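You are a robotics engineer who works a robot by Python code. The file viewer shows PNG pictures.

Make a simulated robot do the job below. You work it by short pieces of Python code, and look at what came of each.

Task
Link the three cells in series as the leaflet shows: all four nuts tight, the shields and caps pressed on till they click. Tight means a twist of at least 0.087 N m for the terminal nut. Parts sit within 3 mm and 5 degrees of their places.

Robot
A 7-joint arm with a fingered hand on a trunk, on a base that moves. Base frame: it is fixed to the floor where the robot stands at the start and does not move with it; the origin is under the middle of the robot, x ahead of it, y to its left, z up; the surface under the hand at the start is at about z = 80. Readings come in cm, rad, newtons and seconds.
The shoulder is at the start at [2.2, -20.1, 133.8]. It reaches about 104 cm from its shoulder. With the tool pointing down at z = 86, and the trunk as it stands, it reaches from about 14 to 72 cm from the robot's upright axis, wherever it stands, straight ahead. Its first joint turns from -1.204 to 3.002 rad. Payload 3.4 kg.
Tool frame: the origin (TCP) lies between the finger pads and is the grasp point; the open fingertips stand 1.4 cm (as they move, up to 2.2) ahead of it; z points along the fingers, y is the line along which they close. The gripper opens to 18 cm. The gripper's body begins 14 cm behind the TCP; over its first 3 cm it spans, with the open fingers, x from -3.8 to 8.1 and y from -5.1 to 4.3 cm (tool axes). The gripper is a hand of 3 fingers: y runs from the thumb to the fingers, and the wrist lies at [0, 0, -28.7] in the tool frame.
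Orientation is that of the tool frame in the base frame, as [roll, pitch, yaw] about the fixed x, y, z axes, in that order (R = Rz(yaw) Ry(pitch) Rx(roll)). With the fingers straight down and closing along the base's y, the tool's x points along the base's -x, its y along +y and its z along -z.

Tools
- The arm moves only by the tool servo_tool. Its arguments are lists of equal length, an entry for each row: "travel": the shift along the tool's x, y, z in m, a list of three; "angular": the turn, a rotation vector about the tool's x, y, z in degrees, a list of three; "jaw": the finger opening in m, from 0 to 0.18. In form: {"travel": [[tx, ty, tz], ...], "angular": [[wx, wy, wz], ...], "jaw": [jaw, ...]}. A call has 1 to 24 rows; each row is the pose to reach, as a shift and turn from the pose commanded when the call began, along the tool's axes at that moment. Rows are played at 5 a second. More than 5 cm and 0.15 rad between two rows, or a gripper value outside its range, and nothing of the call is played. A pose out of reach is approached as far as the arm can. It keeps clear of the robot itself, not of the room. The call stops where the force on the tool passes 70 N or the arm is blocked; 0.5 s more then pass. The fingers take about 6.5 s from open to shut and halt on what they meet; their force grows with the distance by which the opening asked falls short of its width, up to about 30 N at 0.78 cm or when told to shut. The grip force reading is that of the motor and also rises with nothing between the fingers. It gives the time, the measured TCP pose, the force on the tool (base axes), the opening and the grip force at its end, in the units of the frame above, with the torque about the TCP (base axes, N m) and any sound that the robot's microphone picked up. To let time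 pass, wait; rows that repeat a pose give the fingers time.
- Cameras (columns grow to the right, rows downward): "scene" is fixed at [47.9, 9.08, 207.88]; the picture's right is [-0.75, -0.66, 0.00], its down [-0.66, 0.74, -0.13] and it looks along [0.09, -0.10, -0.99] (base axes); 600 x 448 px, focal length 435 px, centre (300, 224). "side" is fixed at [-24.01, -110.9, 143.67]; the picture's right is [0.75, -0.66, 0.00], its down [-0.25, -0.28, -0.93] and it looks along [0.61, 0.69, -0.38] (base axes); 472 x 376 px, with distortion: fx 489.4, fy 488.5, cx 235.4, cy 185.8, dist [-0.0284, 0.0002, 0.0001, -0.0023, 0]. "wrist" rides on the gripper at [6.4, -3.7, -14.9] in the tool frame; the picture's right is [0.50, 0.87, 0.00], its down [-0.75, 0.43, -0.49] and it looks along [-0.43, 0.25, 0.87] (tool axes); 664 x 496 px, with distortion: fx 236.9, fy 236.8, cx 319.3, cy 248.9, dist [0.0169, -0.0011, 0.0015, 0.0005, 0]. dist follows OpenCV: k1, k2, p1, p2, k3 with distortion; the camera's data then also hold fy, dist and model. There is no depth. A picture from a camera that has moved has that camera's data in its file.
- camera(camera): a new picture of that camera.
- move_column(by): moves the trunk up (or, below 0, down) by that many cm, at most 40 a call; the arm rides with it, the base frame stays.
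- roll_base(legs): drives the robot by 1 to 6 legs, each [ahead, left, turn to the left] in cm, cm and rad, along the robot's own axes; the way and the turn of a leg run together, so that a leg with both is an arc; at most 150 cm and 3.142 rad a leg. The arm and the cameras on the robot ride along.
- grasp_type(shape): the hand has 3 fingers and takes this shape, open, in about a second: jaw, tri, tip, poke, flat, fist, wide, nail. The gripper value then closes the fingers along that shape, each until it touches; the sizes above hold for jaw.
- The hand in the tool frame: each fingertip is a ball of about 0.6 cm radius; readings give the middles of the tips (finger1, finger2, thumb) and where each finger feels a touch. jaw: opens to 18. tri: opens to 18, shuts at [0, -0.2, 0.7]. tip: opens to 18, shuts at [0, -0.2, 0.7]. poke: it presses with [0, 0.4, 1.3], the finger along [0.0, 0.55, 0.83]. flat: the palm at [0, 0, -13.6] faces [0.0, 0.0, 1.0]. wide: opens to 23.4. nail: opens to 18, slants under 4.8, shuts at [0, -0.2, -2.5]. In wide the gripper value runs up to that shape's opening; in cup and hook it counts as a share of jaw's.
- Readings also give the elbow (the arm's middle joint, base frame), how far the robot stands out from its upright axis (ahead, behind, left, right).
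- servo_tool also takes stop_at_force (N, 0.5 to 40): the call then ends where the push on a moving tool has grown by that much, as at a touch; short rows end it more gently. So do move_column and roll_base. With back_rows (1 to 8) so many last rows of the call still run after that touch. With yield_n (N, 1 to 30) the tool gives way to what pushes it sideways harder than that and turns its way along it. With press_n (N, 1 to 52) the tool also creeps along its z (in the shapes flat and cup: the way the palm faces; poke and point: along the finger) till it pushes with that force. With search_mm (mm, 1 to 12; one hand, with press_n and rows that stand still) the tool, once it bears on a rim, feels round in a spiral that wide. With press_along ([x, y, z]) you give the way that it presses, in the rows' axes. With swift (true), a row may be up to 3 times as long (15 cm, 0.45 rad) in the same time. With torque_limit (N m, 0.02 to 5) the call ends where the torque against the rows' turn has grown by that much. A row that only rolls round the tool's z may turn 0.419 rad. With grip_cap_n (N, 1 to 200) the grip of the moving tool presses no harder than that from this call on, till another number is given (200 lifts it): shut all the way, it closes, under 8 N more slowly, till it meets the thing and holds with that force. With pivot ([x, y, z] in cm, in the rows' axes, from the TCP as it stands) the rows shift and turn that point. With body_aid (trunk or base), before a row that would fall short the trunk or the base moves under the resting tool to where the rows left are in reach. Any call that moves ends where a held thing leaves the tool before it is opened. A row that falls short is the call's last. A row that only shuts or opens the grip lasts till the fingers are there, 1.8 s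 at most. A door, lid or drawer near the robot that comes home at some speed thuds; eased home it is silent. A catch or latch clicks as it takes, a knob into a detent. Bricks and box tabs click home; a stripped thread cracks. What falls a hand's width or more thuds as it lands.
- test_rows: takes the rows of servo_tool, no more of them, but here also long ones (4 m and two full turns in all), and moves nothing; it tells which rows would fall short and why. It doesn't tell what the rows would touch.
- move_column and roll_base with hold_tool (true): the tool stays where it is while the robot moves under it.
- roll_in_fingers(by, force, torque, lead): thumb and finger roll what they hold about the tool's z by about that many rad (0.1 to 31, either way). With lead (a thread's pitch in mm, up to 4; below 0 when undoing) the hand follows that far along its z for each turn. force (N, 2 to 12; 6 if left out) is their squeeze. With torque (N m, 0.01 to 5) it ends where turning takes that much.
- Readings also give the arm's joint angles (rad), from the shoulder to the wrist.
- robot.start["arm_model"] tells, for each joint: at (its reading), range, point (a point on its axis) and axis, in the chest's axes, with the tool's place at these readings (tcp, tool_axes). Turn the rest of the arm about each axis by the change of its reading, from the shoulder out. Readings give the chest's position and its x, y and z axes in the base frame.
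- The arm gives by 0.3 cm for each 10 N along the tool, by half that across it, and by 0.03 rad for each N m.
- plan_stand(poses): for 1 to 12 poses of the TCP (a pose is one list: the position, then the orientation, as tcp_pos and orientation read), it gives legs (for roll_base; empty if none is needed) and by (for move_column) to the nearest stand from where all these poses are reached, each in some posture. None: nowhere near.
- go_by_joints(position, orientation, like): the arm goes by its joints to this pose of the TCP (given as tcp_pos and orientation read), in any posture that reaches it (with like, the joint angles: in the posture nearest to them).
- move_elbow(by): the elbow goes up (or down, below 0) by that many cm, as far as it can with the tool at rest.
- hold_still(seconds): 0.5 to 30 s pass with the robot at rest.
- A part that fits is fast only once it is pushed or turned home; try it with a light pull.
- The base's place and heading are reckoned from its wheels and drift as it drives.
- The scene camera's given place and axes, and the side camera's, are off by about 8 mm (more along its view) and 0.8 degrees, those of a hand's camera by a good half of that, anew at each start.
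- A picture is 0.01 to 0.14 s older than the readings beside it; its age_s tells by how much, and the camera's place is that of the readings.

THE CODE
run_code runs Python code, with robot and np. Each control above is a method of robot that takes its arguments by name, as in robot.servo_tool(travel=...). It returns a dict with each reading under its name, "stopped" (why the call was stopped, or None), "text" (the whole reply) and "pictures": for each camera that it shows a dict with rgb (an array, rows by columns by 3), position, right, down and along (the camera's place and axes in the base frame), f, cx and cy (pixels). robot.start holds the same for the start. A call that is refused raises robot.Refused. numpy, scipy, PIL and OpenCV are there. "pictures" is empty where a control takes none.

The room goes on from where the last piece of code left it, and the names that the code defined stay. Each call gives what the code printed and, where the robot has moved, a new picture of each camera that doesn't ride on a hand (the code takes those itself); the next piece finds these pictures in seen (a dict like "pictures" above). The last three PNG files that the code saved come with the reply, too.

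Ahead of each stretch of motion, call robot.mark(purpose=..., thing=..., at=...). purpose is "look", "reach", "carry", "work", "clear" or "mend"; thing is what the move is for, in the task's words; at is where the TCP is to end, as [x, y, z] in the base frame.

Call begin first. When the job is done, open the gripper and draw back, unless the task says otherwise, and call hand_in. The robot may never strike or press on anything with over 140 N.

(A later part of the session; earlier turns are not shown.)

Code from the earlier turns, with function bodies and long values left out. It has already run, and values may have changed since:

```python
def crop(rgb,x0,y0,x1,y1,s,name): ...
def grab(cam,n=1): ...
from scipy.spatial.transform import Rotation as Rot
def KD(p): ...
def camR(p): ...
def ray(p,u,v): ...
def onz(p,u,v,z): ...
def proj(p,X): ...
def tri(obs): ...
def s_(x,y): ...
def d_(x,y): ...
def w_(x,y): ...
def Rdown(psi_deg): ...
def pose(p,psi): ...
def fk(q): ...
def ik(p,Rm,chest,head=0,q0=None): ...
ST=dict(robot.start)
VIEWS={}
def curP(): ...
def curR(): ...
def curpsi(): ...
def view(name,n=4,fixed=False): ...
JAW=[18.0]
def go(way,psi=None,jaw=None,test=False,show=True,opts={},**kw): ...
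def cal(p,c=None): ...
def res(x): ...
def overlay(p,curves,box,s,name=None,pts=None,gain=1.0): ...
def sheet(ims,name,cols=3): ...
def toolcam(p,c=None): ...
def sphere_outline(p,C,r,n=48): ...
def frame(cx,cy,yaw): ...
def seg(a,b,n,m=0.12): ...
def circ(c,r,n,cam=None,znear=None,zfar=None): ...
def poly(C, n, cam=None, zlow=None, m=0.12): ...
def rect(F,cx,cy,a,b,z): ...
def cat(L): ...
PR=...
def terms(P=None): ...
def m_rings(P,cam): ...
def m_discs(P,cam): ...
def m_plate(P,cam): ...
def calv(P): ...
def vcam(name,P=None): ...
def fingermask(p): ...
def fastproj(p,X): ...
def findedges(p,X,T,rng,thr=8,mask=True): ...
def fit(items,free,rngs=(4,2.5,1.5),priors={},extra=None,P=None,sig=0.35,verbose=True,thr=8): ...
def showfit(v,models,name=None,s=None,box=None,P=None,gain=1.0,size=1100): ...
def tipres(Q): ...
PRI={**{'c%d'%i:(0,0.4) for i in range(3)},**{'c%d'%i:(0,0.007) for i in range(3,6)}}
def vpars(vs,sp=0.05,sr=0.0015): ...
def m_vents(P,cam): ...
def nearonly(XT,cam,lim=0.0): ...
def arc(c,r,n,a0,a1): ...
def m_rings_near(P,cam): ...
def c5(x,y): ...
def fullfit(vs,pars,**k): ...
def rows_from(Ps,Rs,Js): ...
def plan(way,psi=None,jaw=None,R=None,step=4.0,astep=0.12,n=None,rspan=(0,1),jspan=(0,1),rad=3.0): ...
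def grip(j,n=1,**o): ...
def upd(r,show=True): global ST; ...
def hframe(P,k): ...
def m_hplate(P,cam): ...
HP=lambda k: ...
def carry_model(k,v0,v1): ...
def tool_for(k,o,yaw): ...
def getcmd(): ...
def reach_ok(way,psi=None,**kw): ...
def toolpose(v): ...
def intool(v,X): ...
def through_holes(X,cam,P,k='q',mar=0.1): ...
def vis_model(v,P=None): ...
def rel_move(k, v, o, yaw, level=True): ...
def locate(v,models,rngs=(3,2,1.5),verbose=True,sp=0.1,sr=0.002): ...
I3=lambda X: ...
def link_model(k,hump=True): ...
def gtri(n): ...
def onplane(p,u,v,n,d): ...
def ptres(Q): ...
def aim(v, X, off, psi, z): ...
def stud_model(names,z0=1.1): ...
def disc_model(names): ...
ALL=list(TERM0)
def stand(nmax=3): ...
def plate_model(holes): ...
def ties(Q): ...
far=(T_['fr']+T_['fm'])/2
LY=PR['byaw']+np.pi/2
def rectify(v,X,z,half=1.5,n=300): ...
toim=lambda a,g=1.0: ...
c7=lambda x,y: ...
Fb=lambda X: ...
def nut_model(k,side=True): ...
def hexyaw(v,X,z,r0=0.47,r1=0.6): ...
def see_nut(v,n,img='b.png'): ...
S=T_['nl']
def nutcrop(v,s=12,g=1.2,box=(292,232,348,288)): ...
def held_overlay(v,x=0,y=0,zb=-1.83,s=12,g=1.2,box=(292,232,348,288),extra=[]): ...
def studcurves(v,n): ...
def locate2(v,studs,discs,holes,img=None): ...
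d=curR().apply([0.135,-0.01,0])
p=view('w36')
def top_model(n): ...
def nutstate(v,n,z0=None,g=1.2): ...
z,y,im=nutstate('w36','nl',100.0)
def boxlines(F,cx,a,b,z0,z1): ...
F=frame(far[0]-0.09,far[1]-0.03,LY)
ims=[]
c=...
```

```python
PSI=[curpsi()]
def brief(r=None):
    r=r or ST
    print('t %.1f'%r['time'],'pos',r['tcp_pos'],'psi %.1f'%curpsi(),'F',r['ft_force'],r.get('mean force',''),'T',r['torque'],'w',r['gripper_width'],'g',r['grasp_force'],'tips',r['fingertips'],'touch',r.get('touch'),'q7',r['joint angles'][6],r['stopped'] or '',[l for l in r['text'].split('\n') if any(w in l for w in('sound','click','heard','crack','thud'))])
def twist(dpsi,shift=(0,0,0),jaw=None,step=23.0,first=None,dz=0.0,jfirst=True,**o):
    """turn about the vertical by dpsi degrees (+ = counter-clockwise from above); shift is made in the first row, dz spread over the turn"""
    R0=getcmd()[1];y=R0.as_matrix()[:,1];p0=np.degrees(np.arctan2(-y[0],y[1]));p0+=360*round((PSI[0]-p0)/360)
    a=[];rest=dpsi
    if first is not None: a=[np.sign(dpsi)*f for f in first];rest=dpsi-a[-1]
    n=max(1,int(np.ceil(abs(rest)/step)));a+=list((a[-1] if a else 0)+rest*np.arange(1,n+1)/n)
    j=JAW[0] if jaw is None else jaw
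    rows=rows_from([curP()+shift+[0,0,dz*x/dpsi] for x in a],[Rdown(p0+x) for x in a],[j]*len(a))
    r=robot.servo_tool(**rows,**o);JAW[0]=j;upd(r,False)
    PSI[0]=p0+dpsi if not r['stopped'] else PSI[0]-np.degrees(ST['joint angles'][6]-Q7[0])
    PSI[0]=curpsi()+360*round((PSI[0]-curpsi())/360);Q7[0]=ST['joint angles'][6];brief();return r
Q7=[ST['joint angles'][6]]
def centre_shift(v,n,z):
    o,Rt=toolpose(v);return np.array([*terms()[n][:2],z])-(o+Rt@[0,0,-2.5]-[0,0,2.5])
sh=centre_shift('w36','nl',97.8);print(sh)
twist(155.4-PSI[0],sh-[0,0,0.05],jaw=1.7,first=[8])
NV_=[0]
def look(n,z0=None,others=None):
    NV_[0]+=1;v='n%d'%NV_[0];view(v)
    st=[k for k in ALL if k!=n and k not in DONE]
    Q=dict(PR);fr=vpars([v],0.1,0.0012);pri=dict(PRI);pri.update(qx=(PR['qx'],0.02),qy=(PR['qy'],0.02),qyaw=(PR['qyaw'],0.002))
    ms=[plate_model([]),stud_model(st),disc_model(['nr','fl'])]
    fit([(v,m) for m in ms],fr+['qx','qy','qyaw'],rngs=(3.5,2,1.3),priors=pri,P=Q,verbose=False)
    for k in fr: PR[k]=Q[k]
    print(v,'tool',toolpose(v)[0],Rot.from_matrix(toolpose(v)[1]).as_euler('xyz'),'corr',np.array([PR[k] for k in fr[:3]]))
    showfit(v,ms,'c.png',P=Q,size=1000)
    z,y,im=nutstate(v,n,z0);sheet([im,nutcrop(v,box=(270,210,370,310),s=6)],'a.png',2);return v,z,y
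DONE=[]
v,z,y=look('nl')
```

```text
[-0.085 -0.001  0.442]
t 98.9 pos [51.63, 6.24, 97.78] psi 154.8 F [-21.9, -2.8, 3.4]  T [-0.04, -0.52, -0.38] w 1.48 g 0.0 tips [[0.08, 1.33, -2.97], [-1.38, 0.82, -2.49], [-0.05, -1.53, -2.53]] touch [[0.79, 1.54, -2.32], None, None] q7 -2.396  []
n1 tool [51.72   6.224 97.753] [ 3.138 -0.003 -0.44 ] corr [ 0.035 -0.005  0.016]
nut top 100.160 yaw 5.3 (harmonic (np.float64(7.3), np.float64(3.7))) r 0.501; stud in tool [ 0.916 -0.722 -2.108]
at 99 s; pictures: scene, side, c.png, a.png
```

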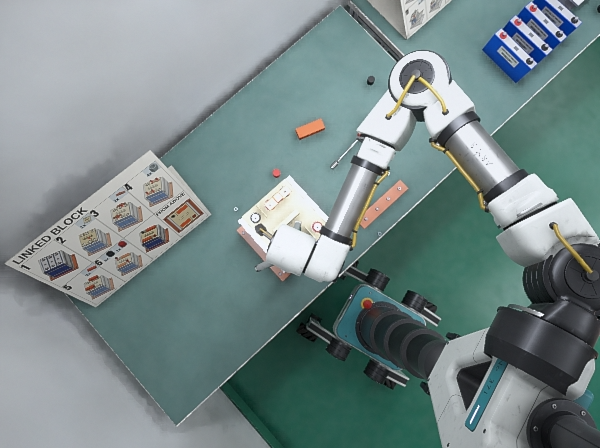

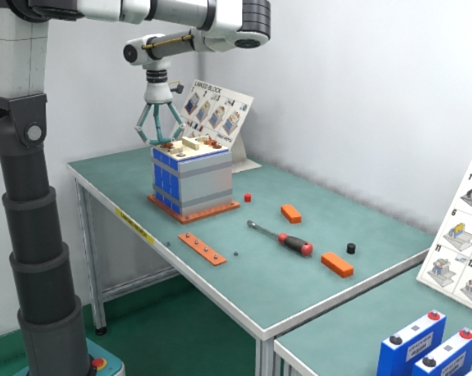

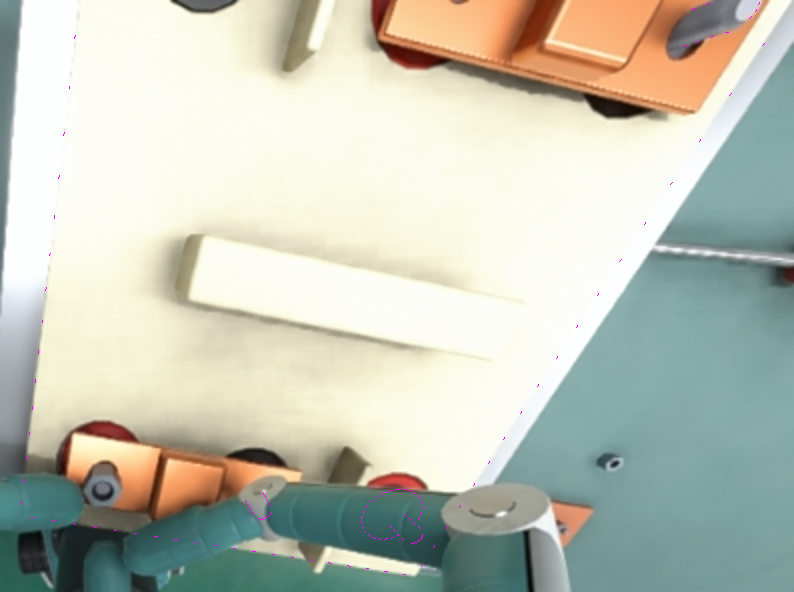

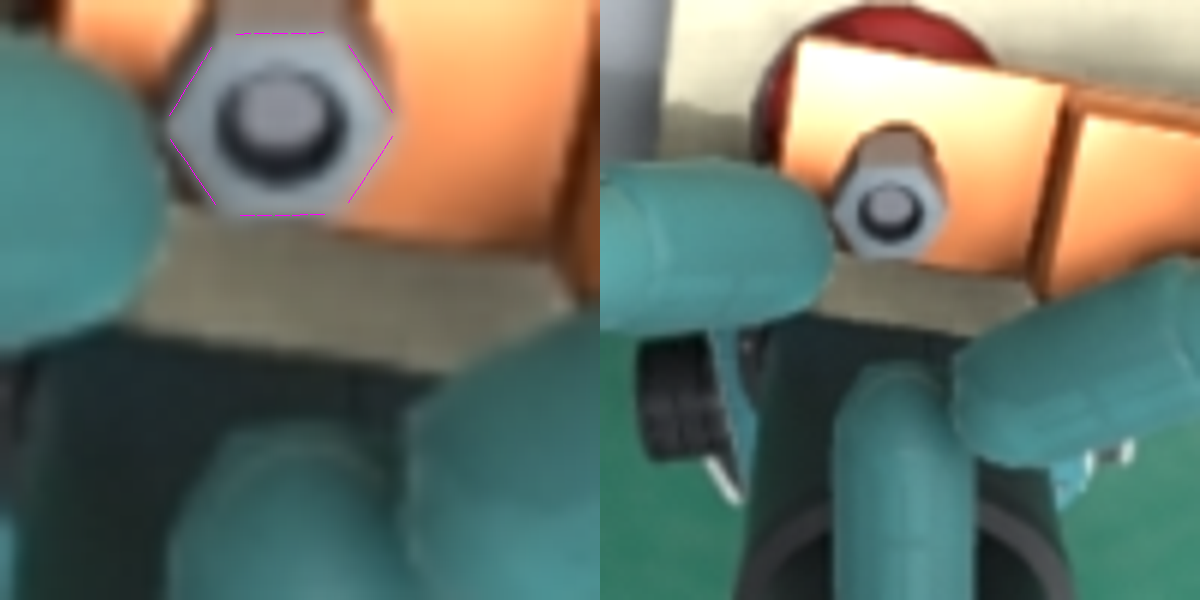

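```python
print(ST['text']);print(getcmd()[0])
c=curP();robot.mark(purpose='mend',thing='first nut',at=[S[0],S[1],98.6])
go([c+[-1.9,-0.1,0.1],c+[-2.0,-0.1,0.9]],step=0.6,rad=0.3)
print(getcmd()[0])
v,z,y=look('nl');crop(VIEWS[v]['rgb'],0,0,664,496,2,'b.png')
```

```text
time: 98.9
tcp_pos: [51.63, 6.24, 97.78]
orientation: [3.14, -0.004, -0.439]
ft_force: [-21.9, -2.8, 3.4]
torque: [-0.04, -0.52, -0.38]
gripper_width: 1.48
grasp_force: 0.0
shape: nail
fingertips: [[0.08, 1.33, -2.97], [-1.38, 0.82, -2.49], [-0.05, -1.53, -2.53]]
touch: [[0.79, 1.54, -2.32], -, -]
joint angles: [1.381, 0.595, -1.873, 2.204, 1.194, -1.351, -2.396]
elbow: [52.97, -29.17, 135.56]
joints allow a turn about the tool's z of: [5.76, -0.698]
trunk travel left (down, up): [-53.4, 0.8]
robot x, y, heading: [10.49, 2.5, 0.2]
stands out: [50.6, 27.0, 27.0, 47.0]
chest position: [11.02, 2.01, 142.74]
chest axes: [[0.9798, 0.2002, 0.0013], [-0.2002, 0.9798, 0.0025], [-0.0008, -0.0027, 1.0]]
[52.795  6.498 97.703]
time: 101.5 | tcp_pos: [50.79, 6.55, 98.71] | orientation: [3.142, 0.0, -0.437] | ft_force: [-0.3, -0.4, 0.0] | torque: [0.01, 0.01, 0.05] | gripper_width: 1.68 | grasp_force: 0.0 | fingertips: [[1.28, 0.73, -2.46], [-1.38, 0.82, -2.49], [-0.05, -1.53, -2.53]] | joint angles: [1.386, 0.595, -1.862, 2.25, 1.196, -1.372, -2.36] | elbow: [53.02, -28.91, 135.58] | joints allow a turn about the tool's z of: [5.585, -0.698]
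[50.848  6.385 98.573]
n2 tool [50.757  6.388 98.712] [ 3.14   0.002 -0.436] corr [-0.024  0.126 -0.077]
nut top 100.144 yaw 6.2 (harmonic (np.float64(6.5), np.float64(4.6))) r 0.507; stud in tool [ 1.853 -0.981 -1.155]
at 102 s; pictures: scene, side, c.png, a.png, b.png
```

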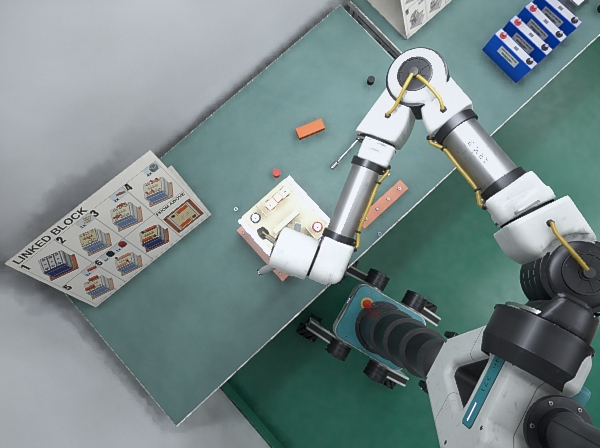

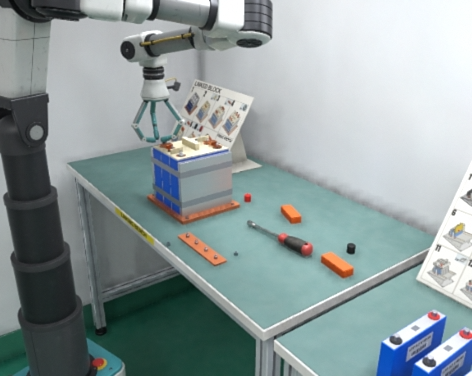

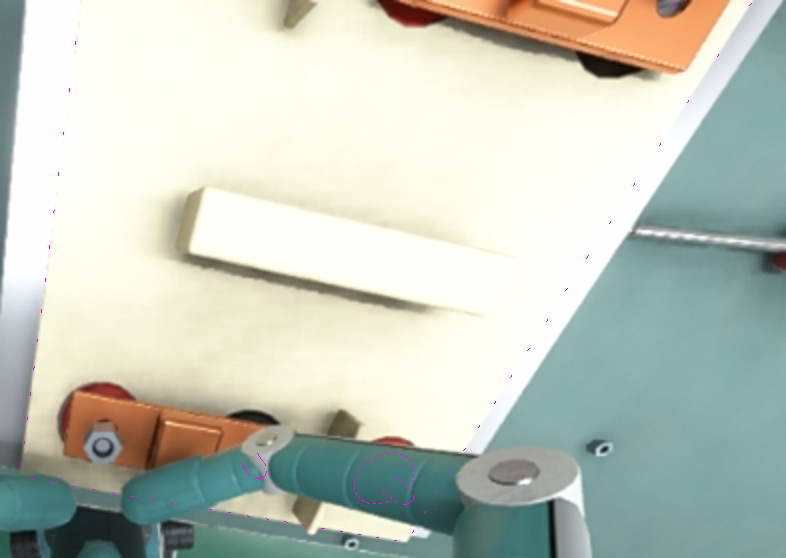

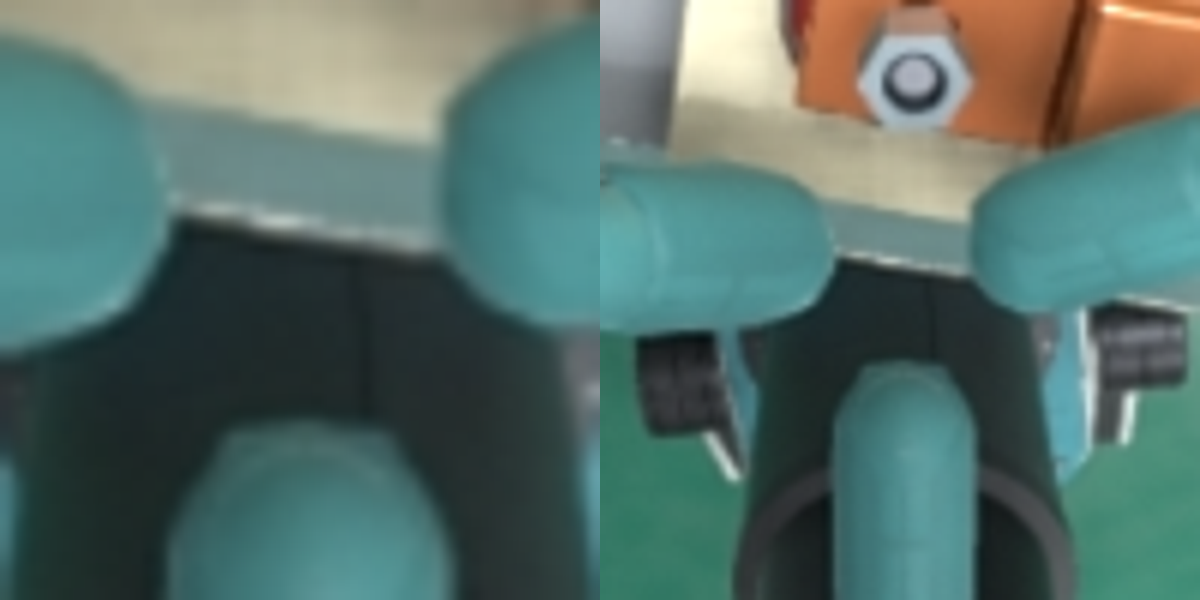

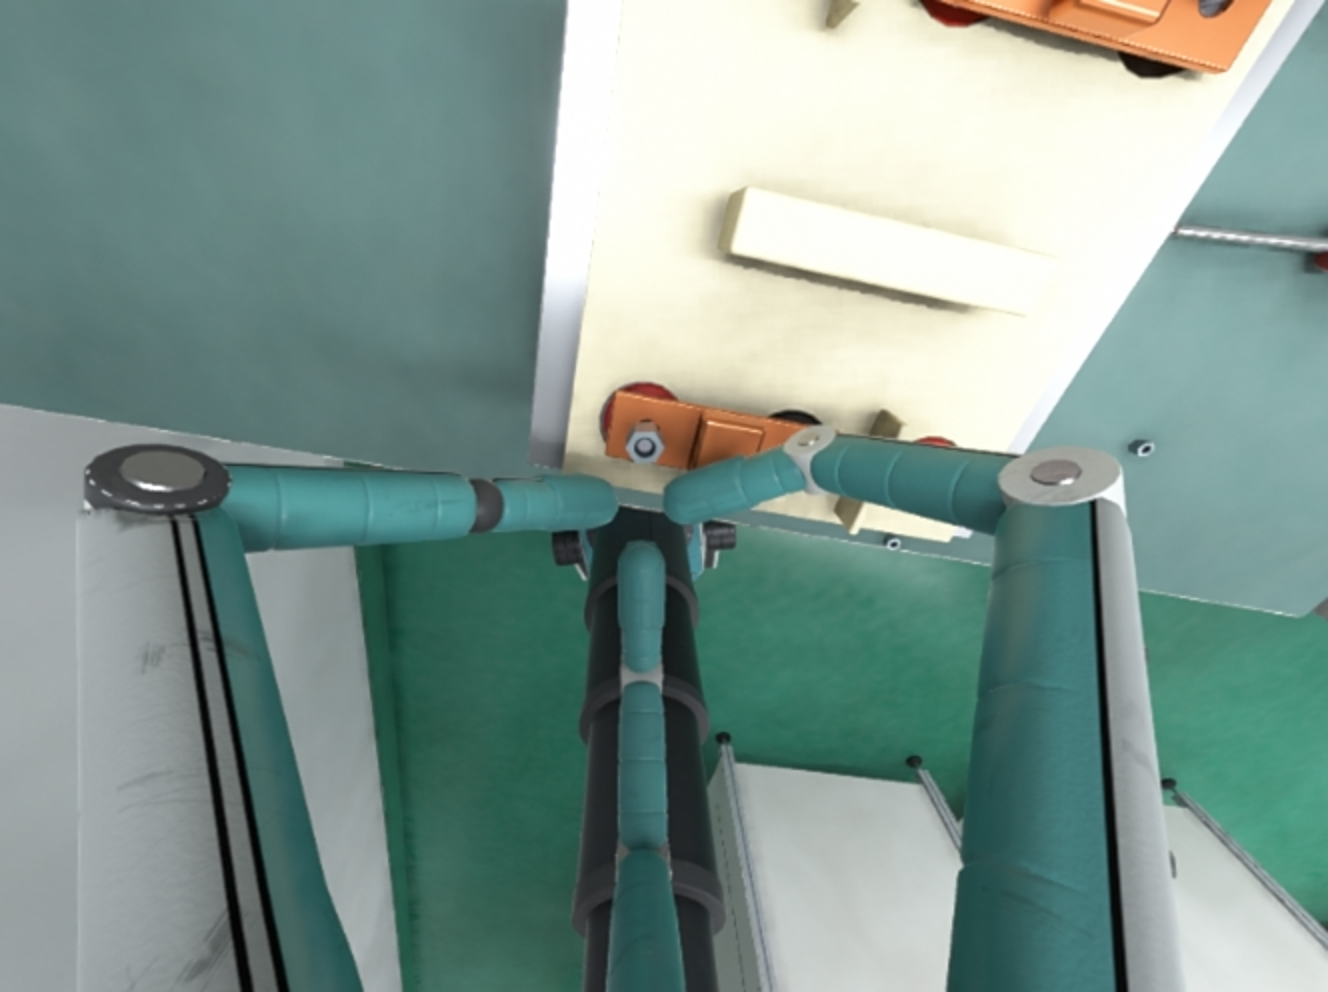

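```python
o=toolpose(v)[0];c=curP()
go([c+[0,0,1.0],[S[0],S[1],103.0]],psi=156.2,step=2.0,rad=0.8,show=False);brief()
upd(robot.grasp_type(shape='tip'),False);JAW[0]=18
robot.mark(purpose='reach',thing='first nut',at=[S[0],S[1],101.0])
go([[S[0],S[1],102.0]],jaw=1.5,n=24,jspan=(0,0.02),show=False);brief()
if ST['gripper_width']>1.7: grip(1.5)
PSI[0]=curpsi()%360;Q7[0]=ST['joint angles'][6]
v,z,y=look('nl');crop(VIEWS[v]['rgb'],0,0,664,496,2,'b.png')
d=grab('side',4);crop(d['rgb'],125,85,205,165,12,'c.png')
```

```text
t 103.3 pos [52.7, 6.47, 103.0] psi 156.0 F [-0.3, 0.0, -0.2]  T [-0.01, 0.05, 0.04] w 1.68 g 0.0 tips [[1.28, 0.73, -2.46], [-1.38, 0.82, -2.49], [-0.05, -1.53, -2.53]] touch None q7 -2.423  []
t 112.4 pos [52.99, 6.32, 102.12] psi 155.9 F [-0.4, 0.1, -0.3]  T [0.01, -0.02, 0.01] w 1.44 g 0.1 tips [[1.24, 0.64, 0.73], [-1.15, 0.67, 0.75], [-0.01, -1.42, 0.67]] touch None q7 -2.428  []
n3 tool [ 52.938   6.247 101.957] [ 3.141  0.004 -0.419] corr [ 0.075  0.012 -0.021]
nut top 100.148 yaw 3.3 (harmonic (np.float64(2.3), np.float64(2.6))) r 0.511; stud in tool [-0.17  -0.195  2.096]
at 112 s; pictures: scene, side, a.png, b.png, c.png
```

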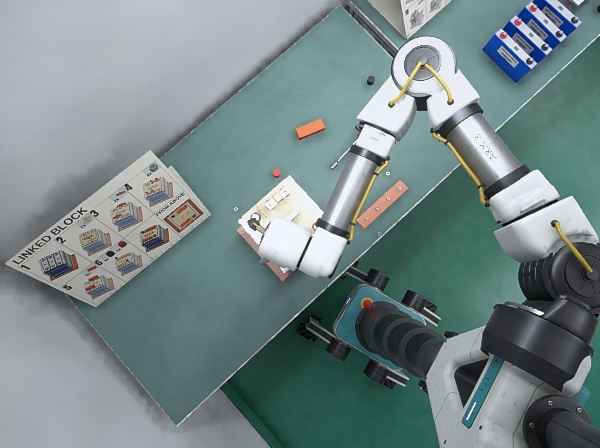

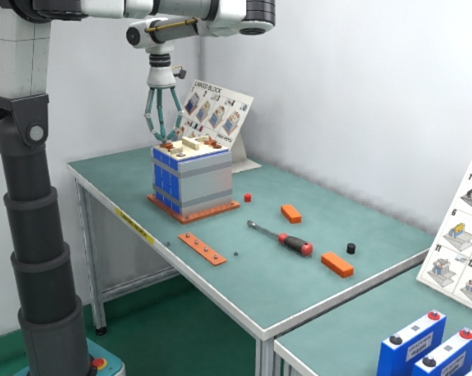

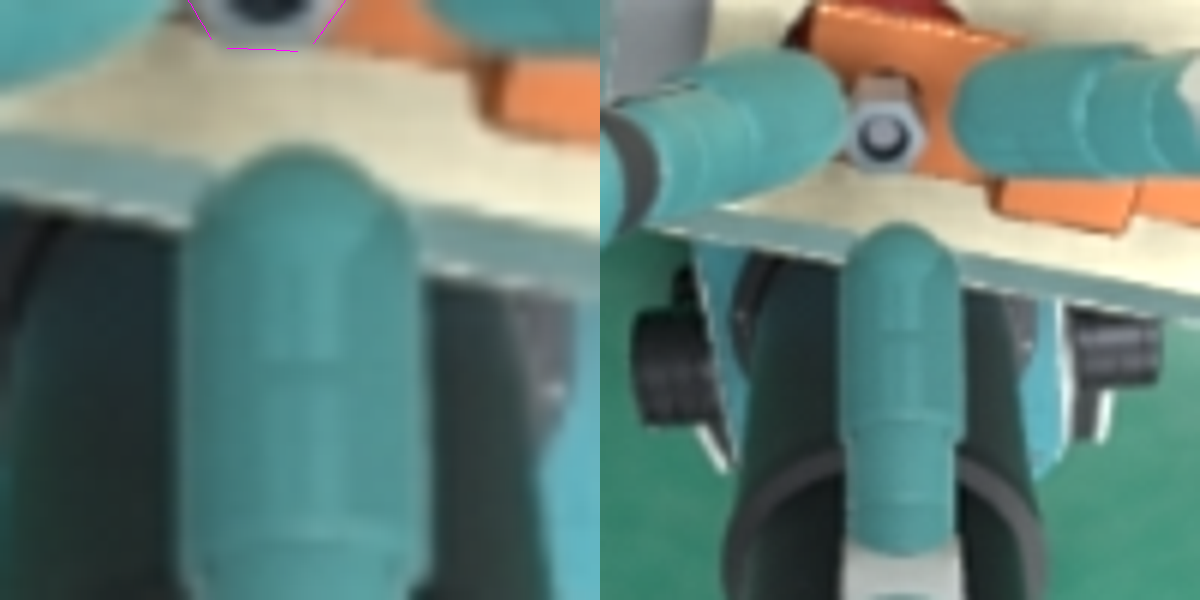

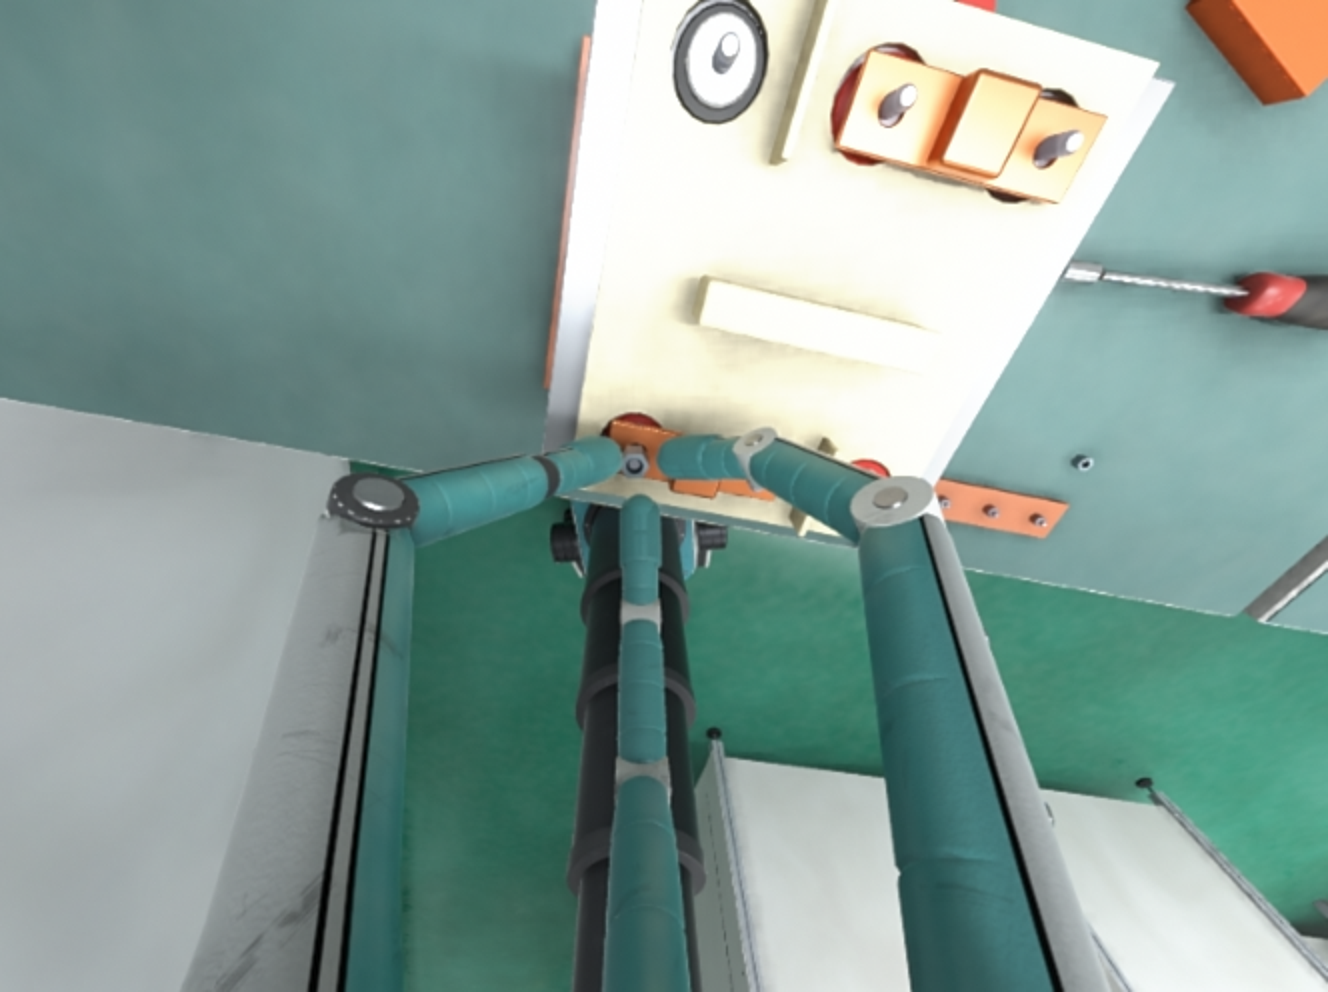

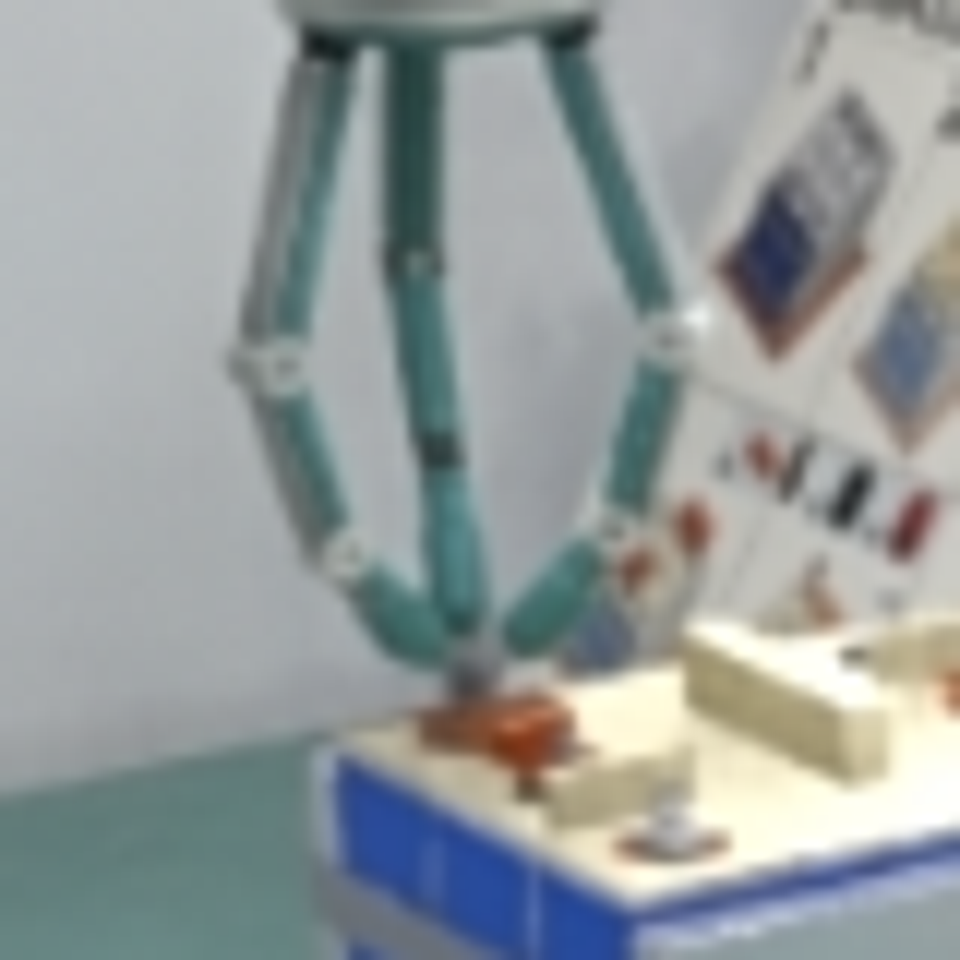

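```python
def centre_shift(v,n,z):
    o,Rt=toolpose(v);return np.array([*terms()[n][:2],z])-(o+Rt@[0,0,0.7]+[0,0,0.7])
def nutstate(v,n,z0=None,g=1.2):
    p=VIEWS[v];fm=fingermask(p).copy();p['fm']=np.zeros_like(fm)
    Q=dict(PR);Q['Tz']=z0 or PR['Tz'];Q['Tyaw']=np.radians(hexyaw(v,terms()[n],Q['Tz'])[0]);Q['Tr']=0.51
    try: fit([(v,top_model(n))],['Tz','Tyaw','Tr','Tx','Ty'],P=Q,rngs=(2.2,1.5,1.2),priors=dict(Tx=(0,0.004),Ty=(0,0.004),Tr=(0.51,0.02)),verbose=False,thr=15)
    finally: p['fm']=fm
    PR['Tz']=Q['Tz'];hy=hexyaw(v,terms()[n],Q['Tz'])
    print('nut top %.3f yaw %.1f (harmonic %.1f %.1f) r %.3f; stud in tool'%(Q['Tz'],np.degrees(Q['Tyaw'])%60,*hy,Q['Tr']),intool(v,terms()[n]+[0,0,PR['sh']]))
    u=proj(vcam(v),[*terms()[n][:2],Q['Tz']])[0]
    return Q['Tz'],np.degrees(Q['Tyaw'])%60,showfit(v,[top_model(n)],P=Q,box=(u[0]-17,u[1]-19,u[0]+17,u[1]+15),s=18,gain=g)
def look(n,z0=None,state=True,img='a.png'):
    NV_[0]+=1;v='n%d'%NV_[0];view(v)
    st=[k for k in ALL if k!=n and k not in DONE]
    Q=dict(PR);fr=vpars([v],0.1,0.0012);pri=dict(PRI);pri.update(qx=(PR['qx'],0.02),qy=(PR['qy'],0.02),qyaw=(PR['qyaw'],0.002))
    ms=[plate_model([]),stud_model(st),disc_model(['nr','fl'])]
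    fit([(v,m) for m in ms],fr+['qx','qy','qyaw'],rngs=(3.5,2,1.3),priors=pri,P=Q,verbose=False)
    for k in fr: PR[k]=Q[k]
    print(v,'tool',toolpose(v)[0],Rot.from_matrix(toolpose(v)[1]).as_euler('xyz'),'corr',np.array([PR[k] for k in fr[:3]]),'plate',round(Q['qx']-PR['qx'],3),round(Q['qy']-PR['qy'],3))
    u=proj(vcam(v),[*terms()[n][:2],PR['Tz']])[0];z=y=None
    if state: z,y,im=nutstate(v,n,z0)
    else: im=nutcrop(v,box=(u[0]-17,u[1]-19,u[0]+17,u[1]+15),s=18);print('stud in tool',intool(v,terms()[n]+[0,0,PR['sh']]))
    sheet([im,nutcrop(v,box=(u[0]-51,u[1]-51,u[0]+51,u[1]+51),s=6)],img,2);return v,z,y
def grip(j,n=1,**o):
    r=robot.servo_tool(travel=[[0,0,0]]*n,angular=[[0,0,0]]*n,jaw=[j/100]*n,**o);JAW[0]=j
    upd(r,False);brief();return r
sh=centre_shift(v,'nl',101.03);c=curP()
go([c+[sh[0],sh[1],-0.25],c+sh],psi=155,step=0.5,rad=0.2,show=False);brief();PSI[0]=155
robot.mark(purpose='work',thing='first nut',at=[S[0],S[1],100.4])
grip(0,grip_cap_n=5)
v,z,y=look('nl',state=False,img='b.png')
```

```text
t 113.5 pos [52.82, 6.67, 101.16] psi 155.0 F [-0.2, -1.2, 0.2]  T [0.0, 0.01, -0.01] w 1.44 g 0.0 tips [[1.24, 0.64, 0.73], [-1.15, 0.67, 0.75], [-0.01, -1.42, 0.67]] touch None q7 -2.412  []
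t 114.7 pos [52.97, 6.65, 101.31] psi 155.0 F [0.2, -1.0, 5.6] [-0.08, -0.27, 1.71] T [-0.01, 0.03, -0.01] w 0.43 g 4.7 tips [[0.59, 0.25, 0.58], [-0.59, 0.28, 0.46], [-0.02, -0.45, 0.52]] touch [[0.43, 0.25, 0.94], None, None] q7 -2.412  []
n4 tool [ 52.87    6.539 101.256] [-3.141  0.005 -0.436] corr [ 0.103 -0.011  0.075] plate -0.002 0.018
stud in tool [0.011 0.046 1.394]
at 115 s; pictures: scene, side, b.png
```

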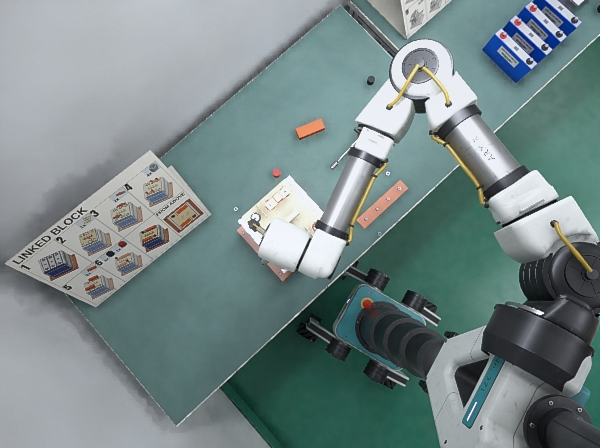

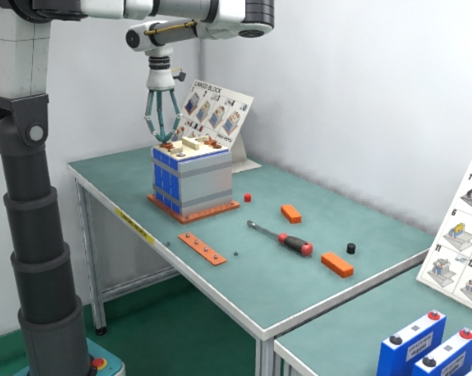

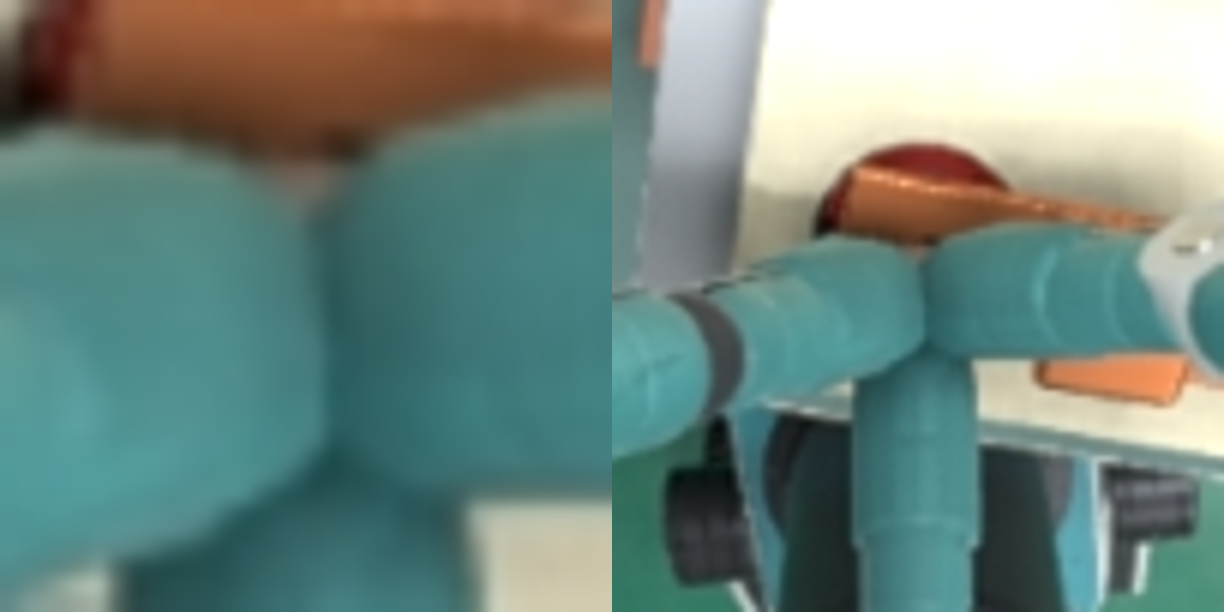

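```python
twist(-285,step=18,dz=-0.08,torque_limit=0.1)
grip(1.3)
v,z,y=look('nl')
```

```text
t 118.5 pos [52.83, 6.53, 101.23] psi -129.6 F [-0.5, -3.6, 7.8]  T [-0.03, 0.02, 0.05] w 0.32 g 5.1 tips [[0.48, 0.26, 0.63], [-0.52, 0.27, 0.68], [-0.02, -0.45, 0.52]] touch [None, [-0.41, 0.17, 0.97], [0.0, -0.3, 0.86]] q7 2.414  []
t 120.2 pos [52.84, 6.54, 101.24] psi -129.8 F [0.5, 0.0, -0.6] [-0.54, -0.47, 0.61] T [0.0, 0.01, 0.01] w 1.31 g 0.1 tips [[1.11, 0.65, 0.73], [-1.07, 0.61, 0.72], [0.0, -1.3, 0.68]] touch None q7 2.417  []
n5 tool [ 53.006   6.45  101.202] [-3.137  0.002  0.876] corr [-0.026 -0.096 -0.058] plate 0.008 -0.001
nut top 100.061 yaw 27.6 (harmonic 27.9 11.1) r 0.513; stud in tool [-0.06  -0.141  1.341]
at 120 s; pictures: scene, side, a.png
```

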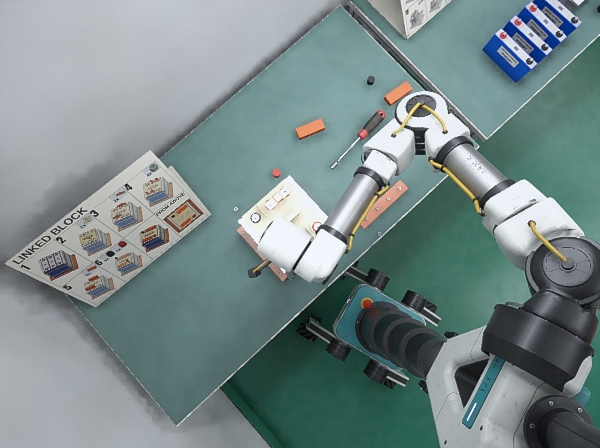

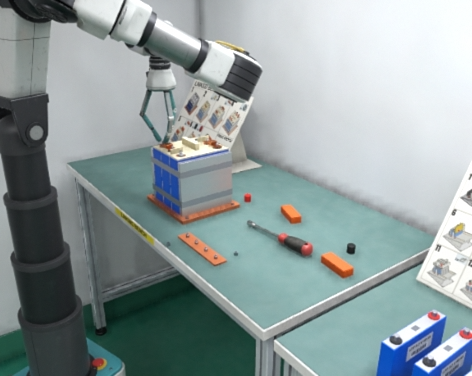

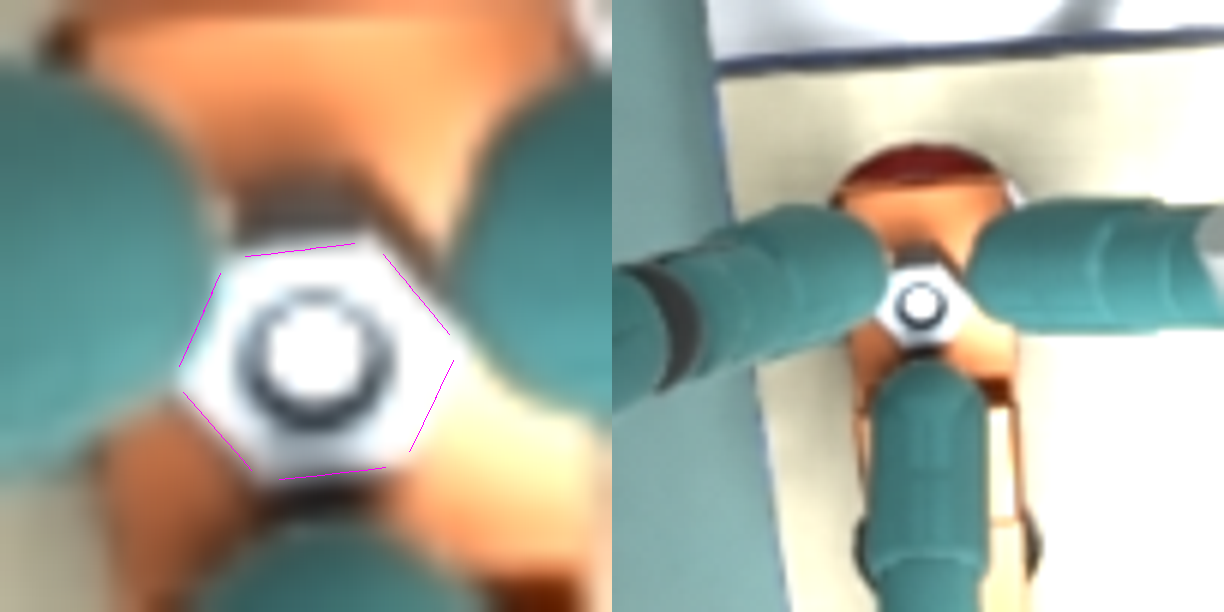

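```python
sh=centre_shift(v,'nl',101.6)
twist(290,sh*[0.6,0.6,1],jaw=0.5,first=[6],torque_limit=0.15)
v,z,y=look('nl',state=False,img='b.png')
sh=centre_shift(v,'nl',101.25)
twist(-290,sh,first=[0.0,0.0,8],step=20,press_n=4,torque_limit=0.1)
v,z,y=look('nl',state=False)
```

```text
t 123.6 pos [52.8, 6.6, 101.26] psi 160.2 F [0.8, -0.8, 1.1]  T [-0.02, -0.02, -0.02] w 0.6 g 0.0 tips [[0.81, 0.5, 0.68], [-0.81, 0.46, 0.67], [-0.06, -0.88, 0.75]] touch [[0.61, 0.43, 1.37], None, None] q7 -2.498  []
n6 tool [ 52.718   6.52  101.335] [ 3.139  0.002 -0.348] corr [0.086 0.01  0.061] plate 0.001 -0.03
stud in tool [ 0.139 -0.027  1.473]
t 127.9 pos [52.93, 6.49, 101.08] psi -130.2 F [-0.6, -4.3, 5.7]  T [-0.04, 0.0, 0.04] w 0.71 g 4.9 tips [[0.62, 0.19, 0.62], [-0.46, 0.36, 0.63], [0.02, -0.58, 0.44]] touch [None, [-0.36, 0.21, 1.1], None] q7 2.377  []
n7 tool [ 52.985   6.472 101.077] [-3.14   0.005  0.871] corr [-0.033 -0.006 -0.01 ] plate -0.011 0.022
stud in tool [-0.06  -0.114  1.216]
at 128 s; pictures: scene, side, b.png, a.png
```

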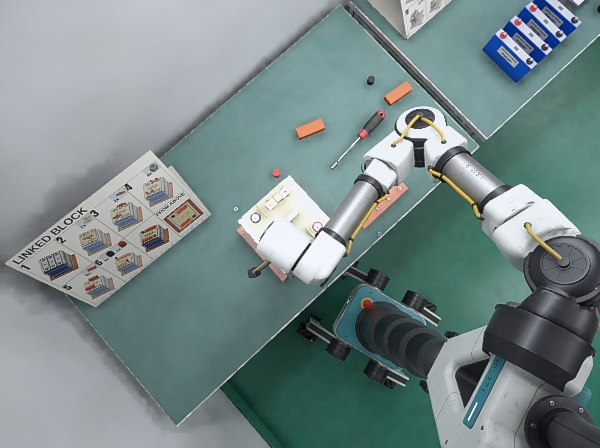

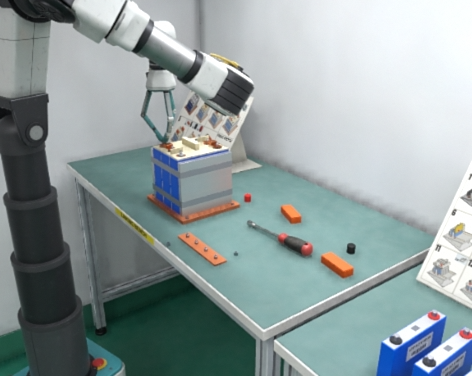

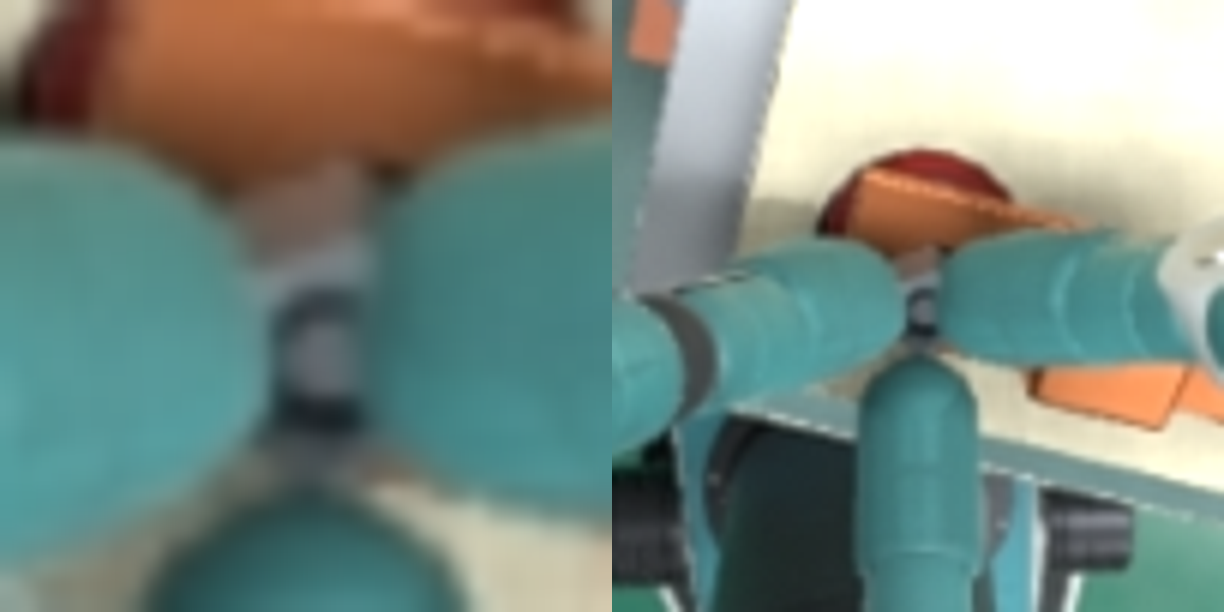

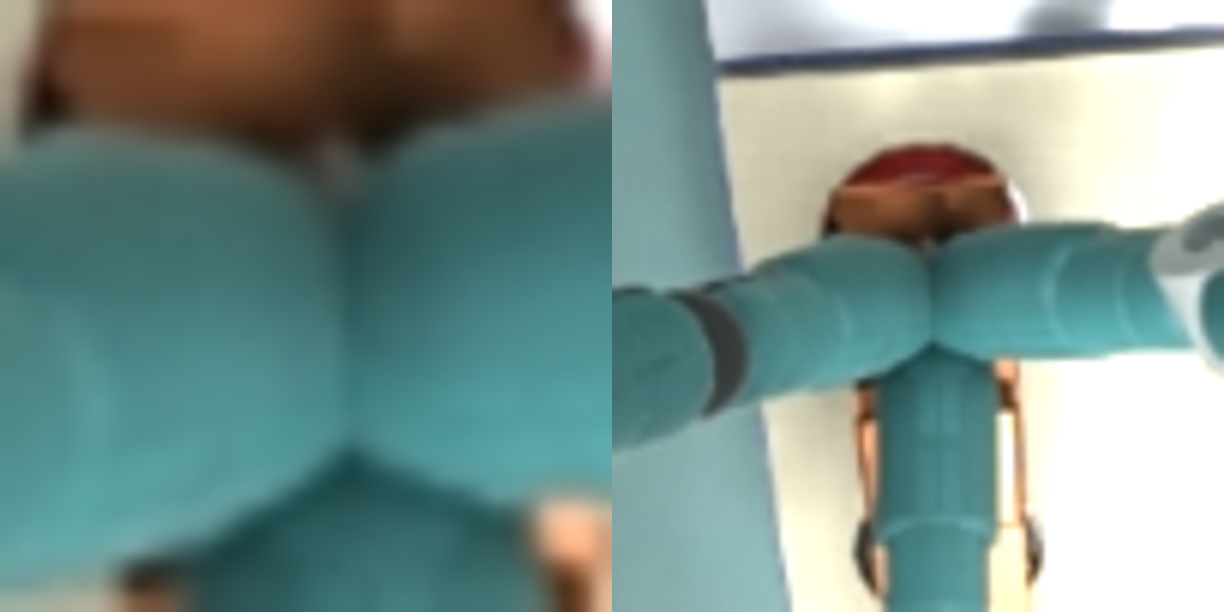

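```python
print(getcmd()[0])
def cmdshift(n,z,off=(0,0)): return np.array([terms()[n][0]+off[0],terms()[n][1]+off[1],z])-getcmd()[0]
twist(290,cmdshift('nl',101.65),jaw=1.3,first=[0.0,8],torque_limit=0.15)
print(getcmd()[0])
v,z,y=look('nl')
```

```text
[ 52.869   6.614 100.897]
t 131.4 pos [52.99, 6.56, 101.66] psi 160.0 F [0.5, 0.1, -0.1]  T [0.01, 0.01, 0.01] w 1.17 g 0.0 tips [[1.09, 0.55, 0.78], [-1.1, 0.64, 0.68], [0.04, -1.39, 0.84]] touch None q7 -2.503  []
[ 52.834   6.541 101.7  ]
n8 tool [ 52.927   6.477 101.666] [-3.138  0.001 -0.352] corr [ 0.023  0.086 -0.042] plate -0.005 -0.026
nut top 100.066 yaw 51.1 (harmonic 44.7 3.1) r 0.516; stud in tool [-0.074  0.013  1.805]
at 131 s; pictures: scene, side, a.png
```

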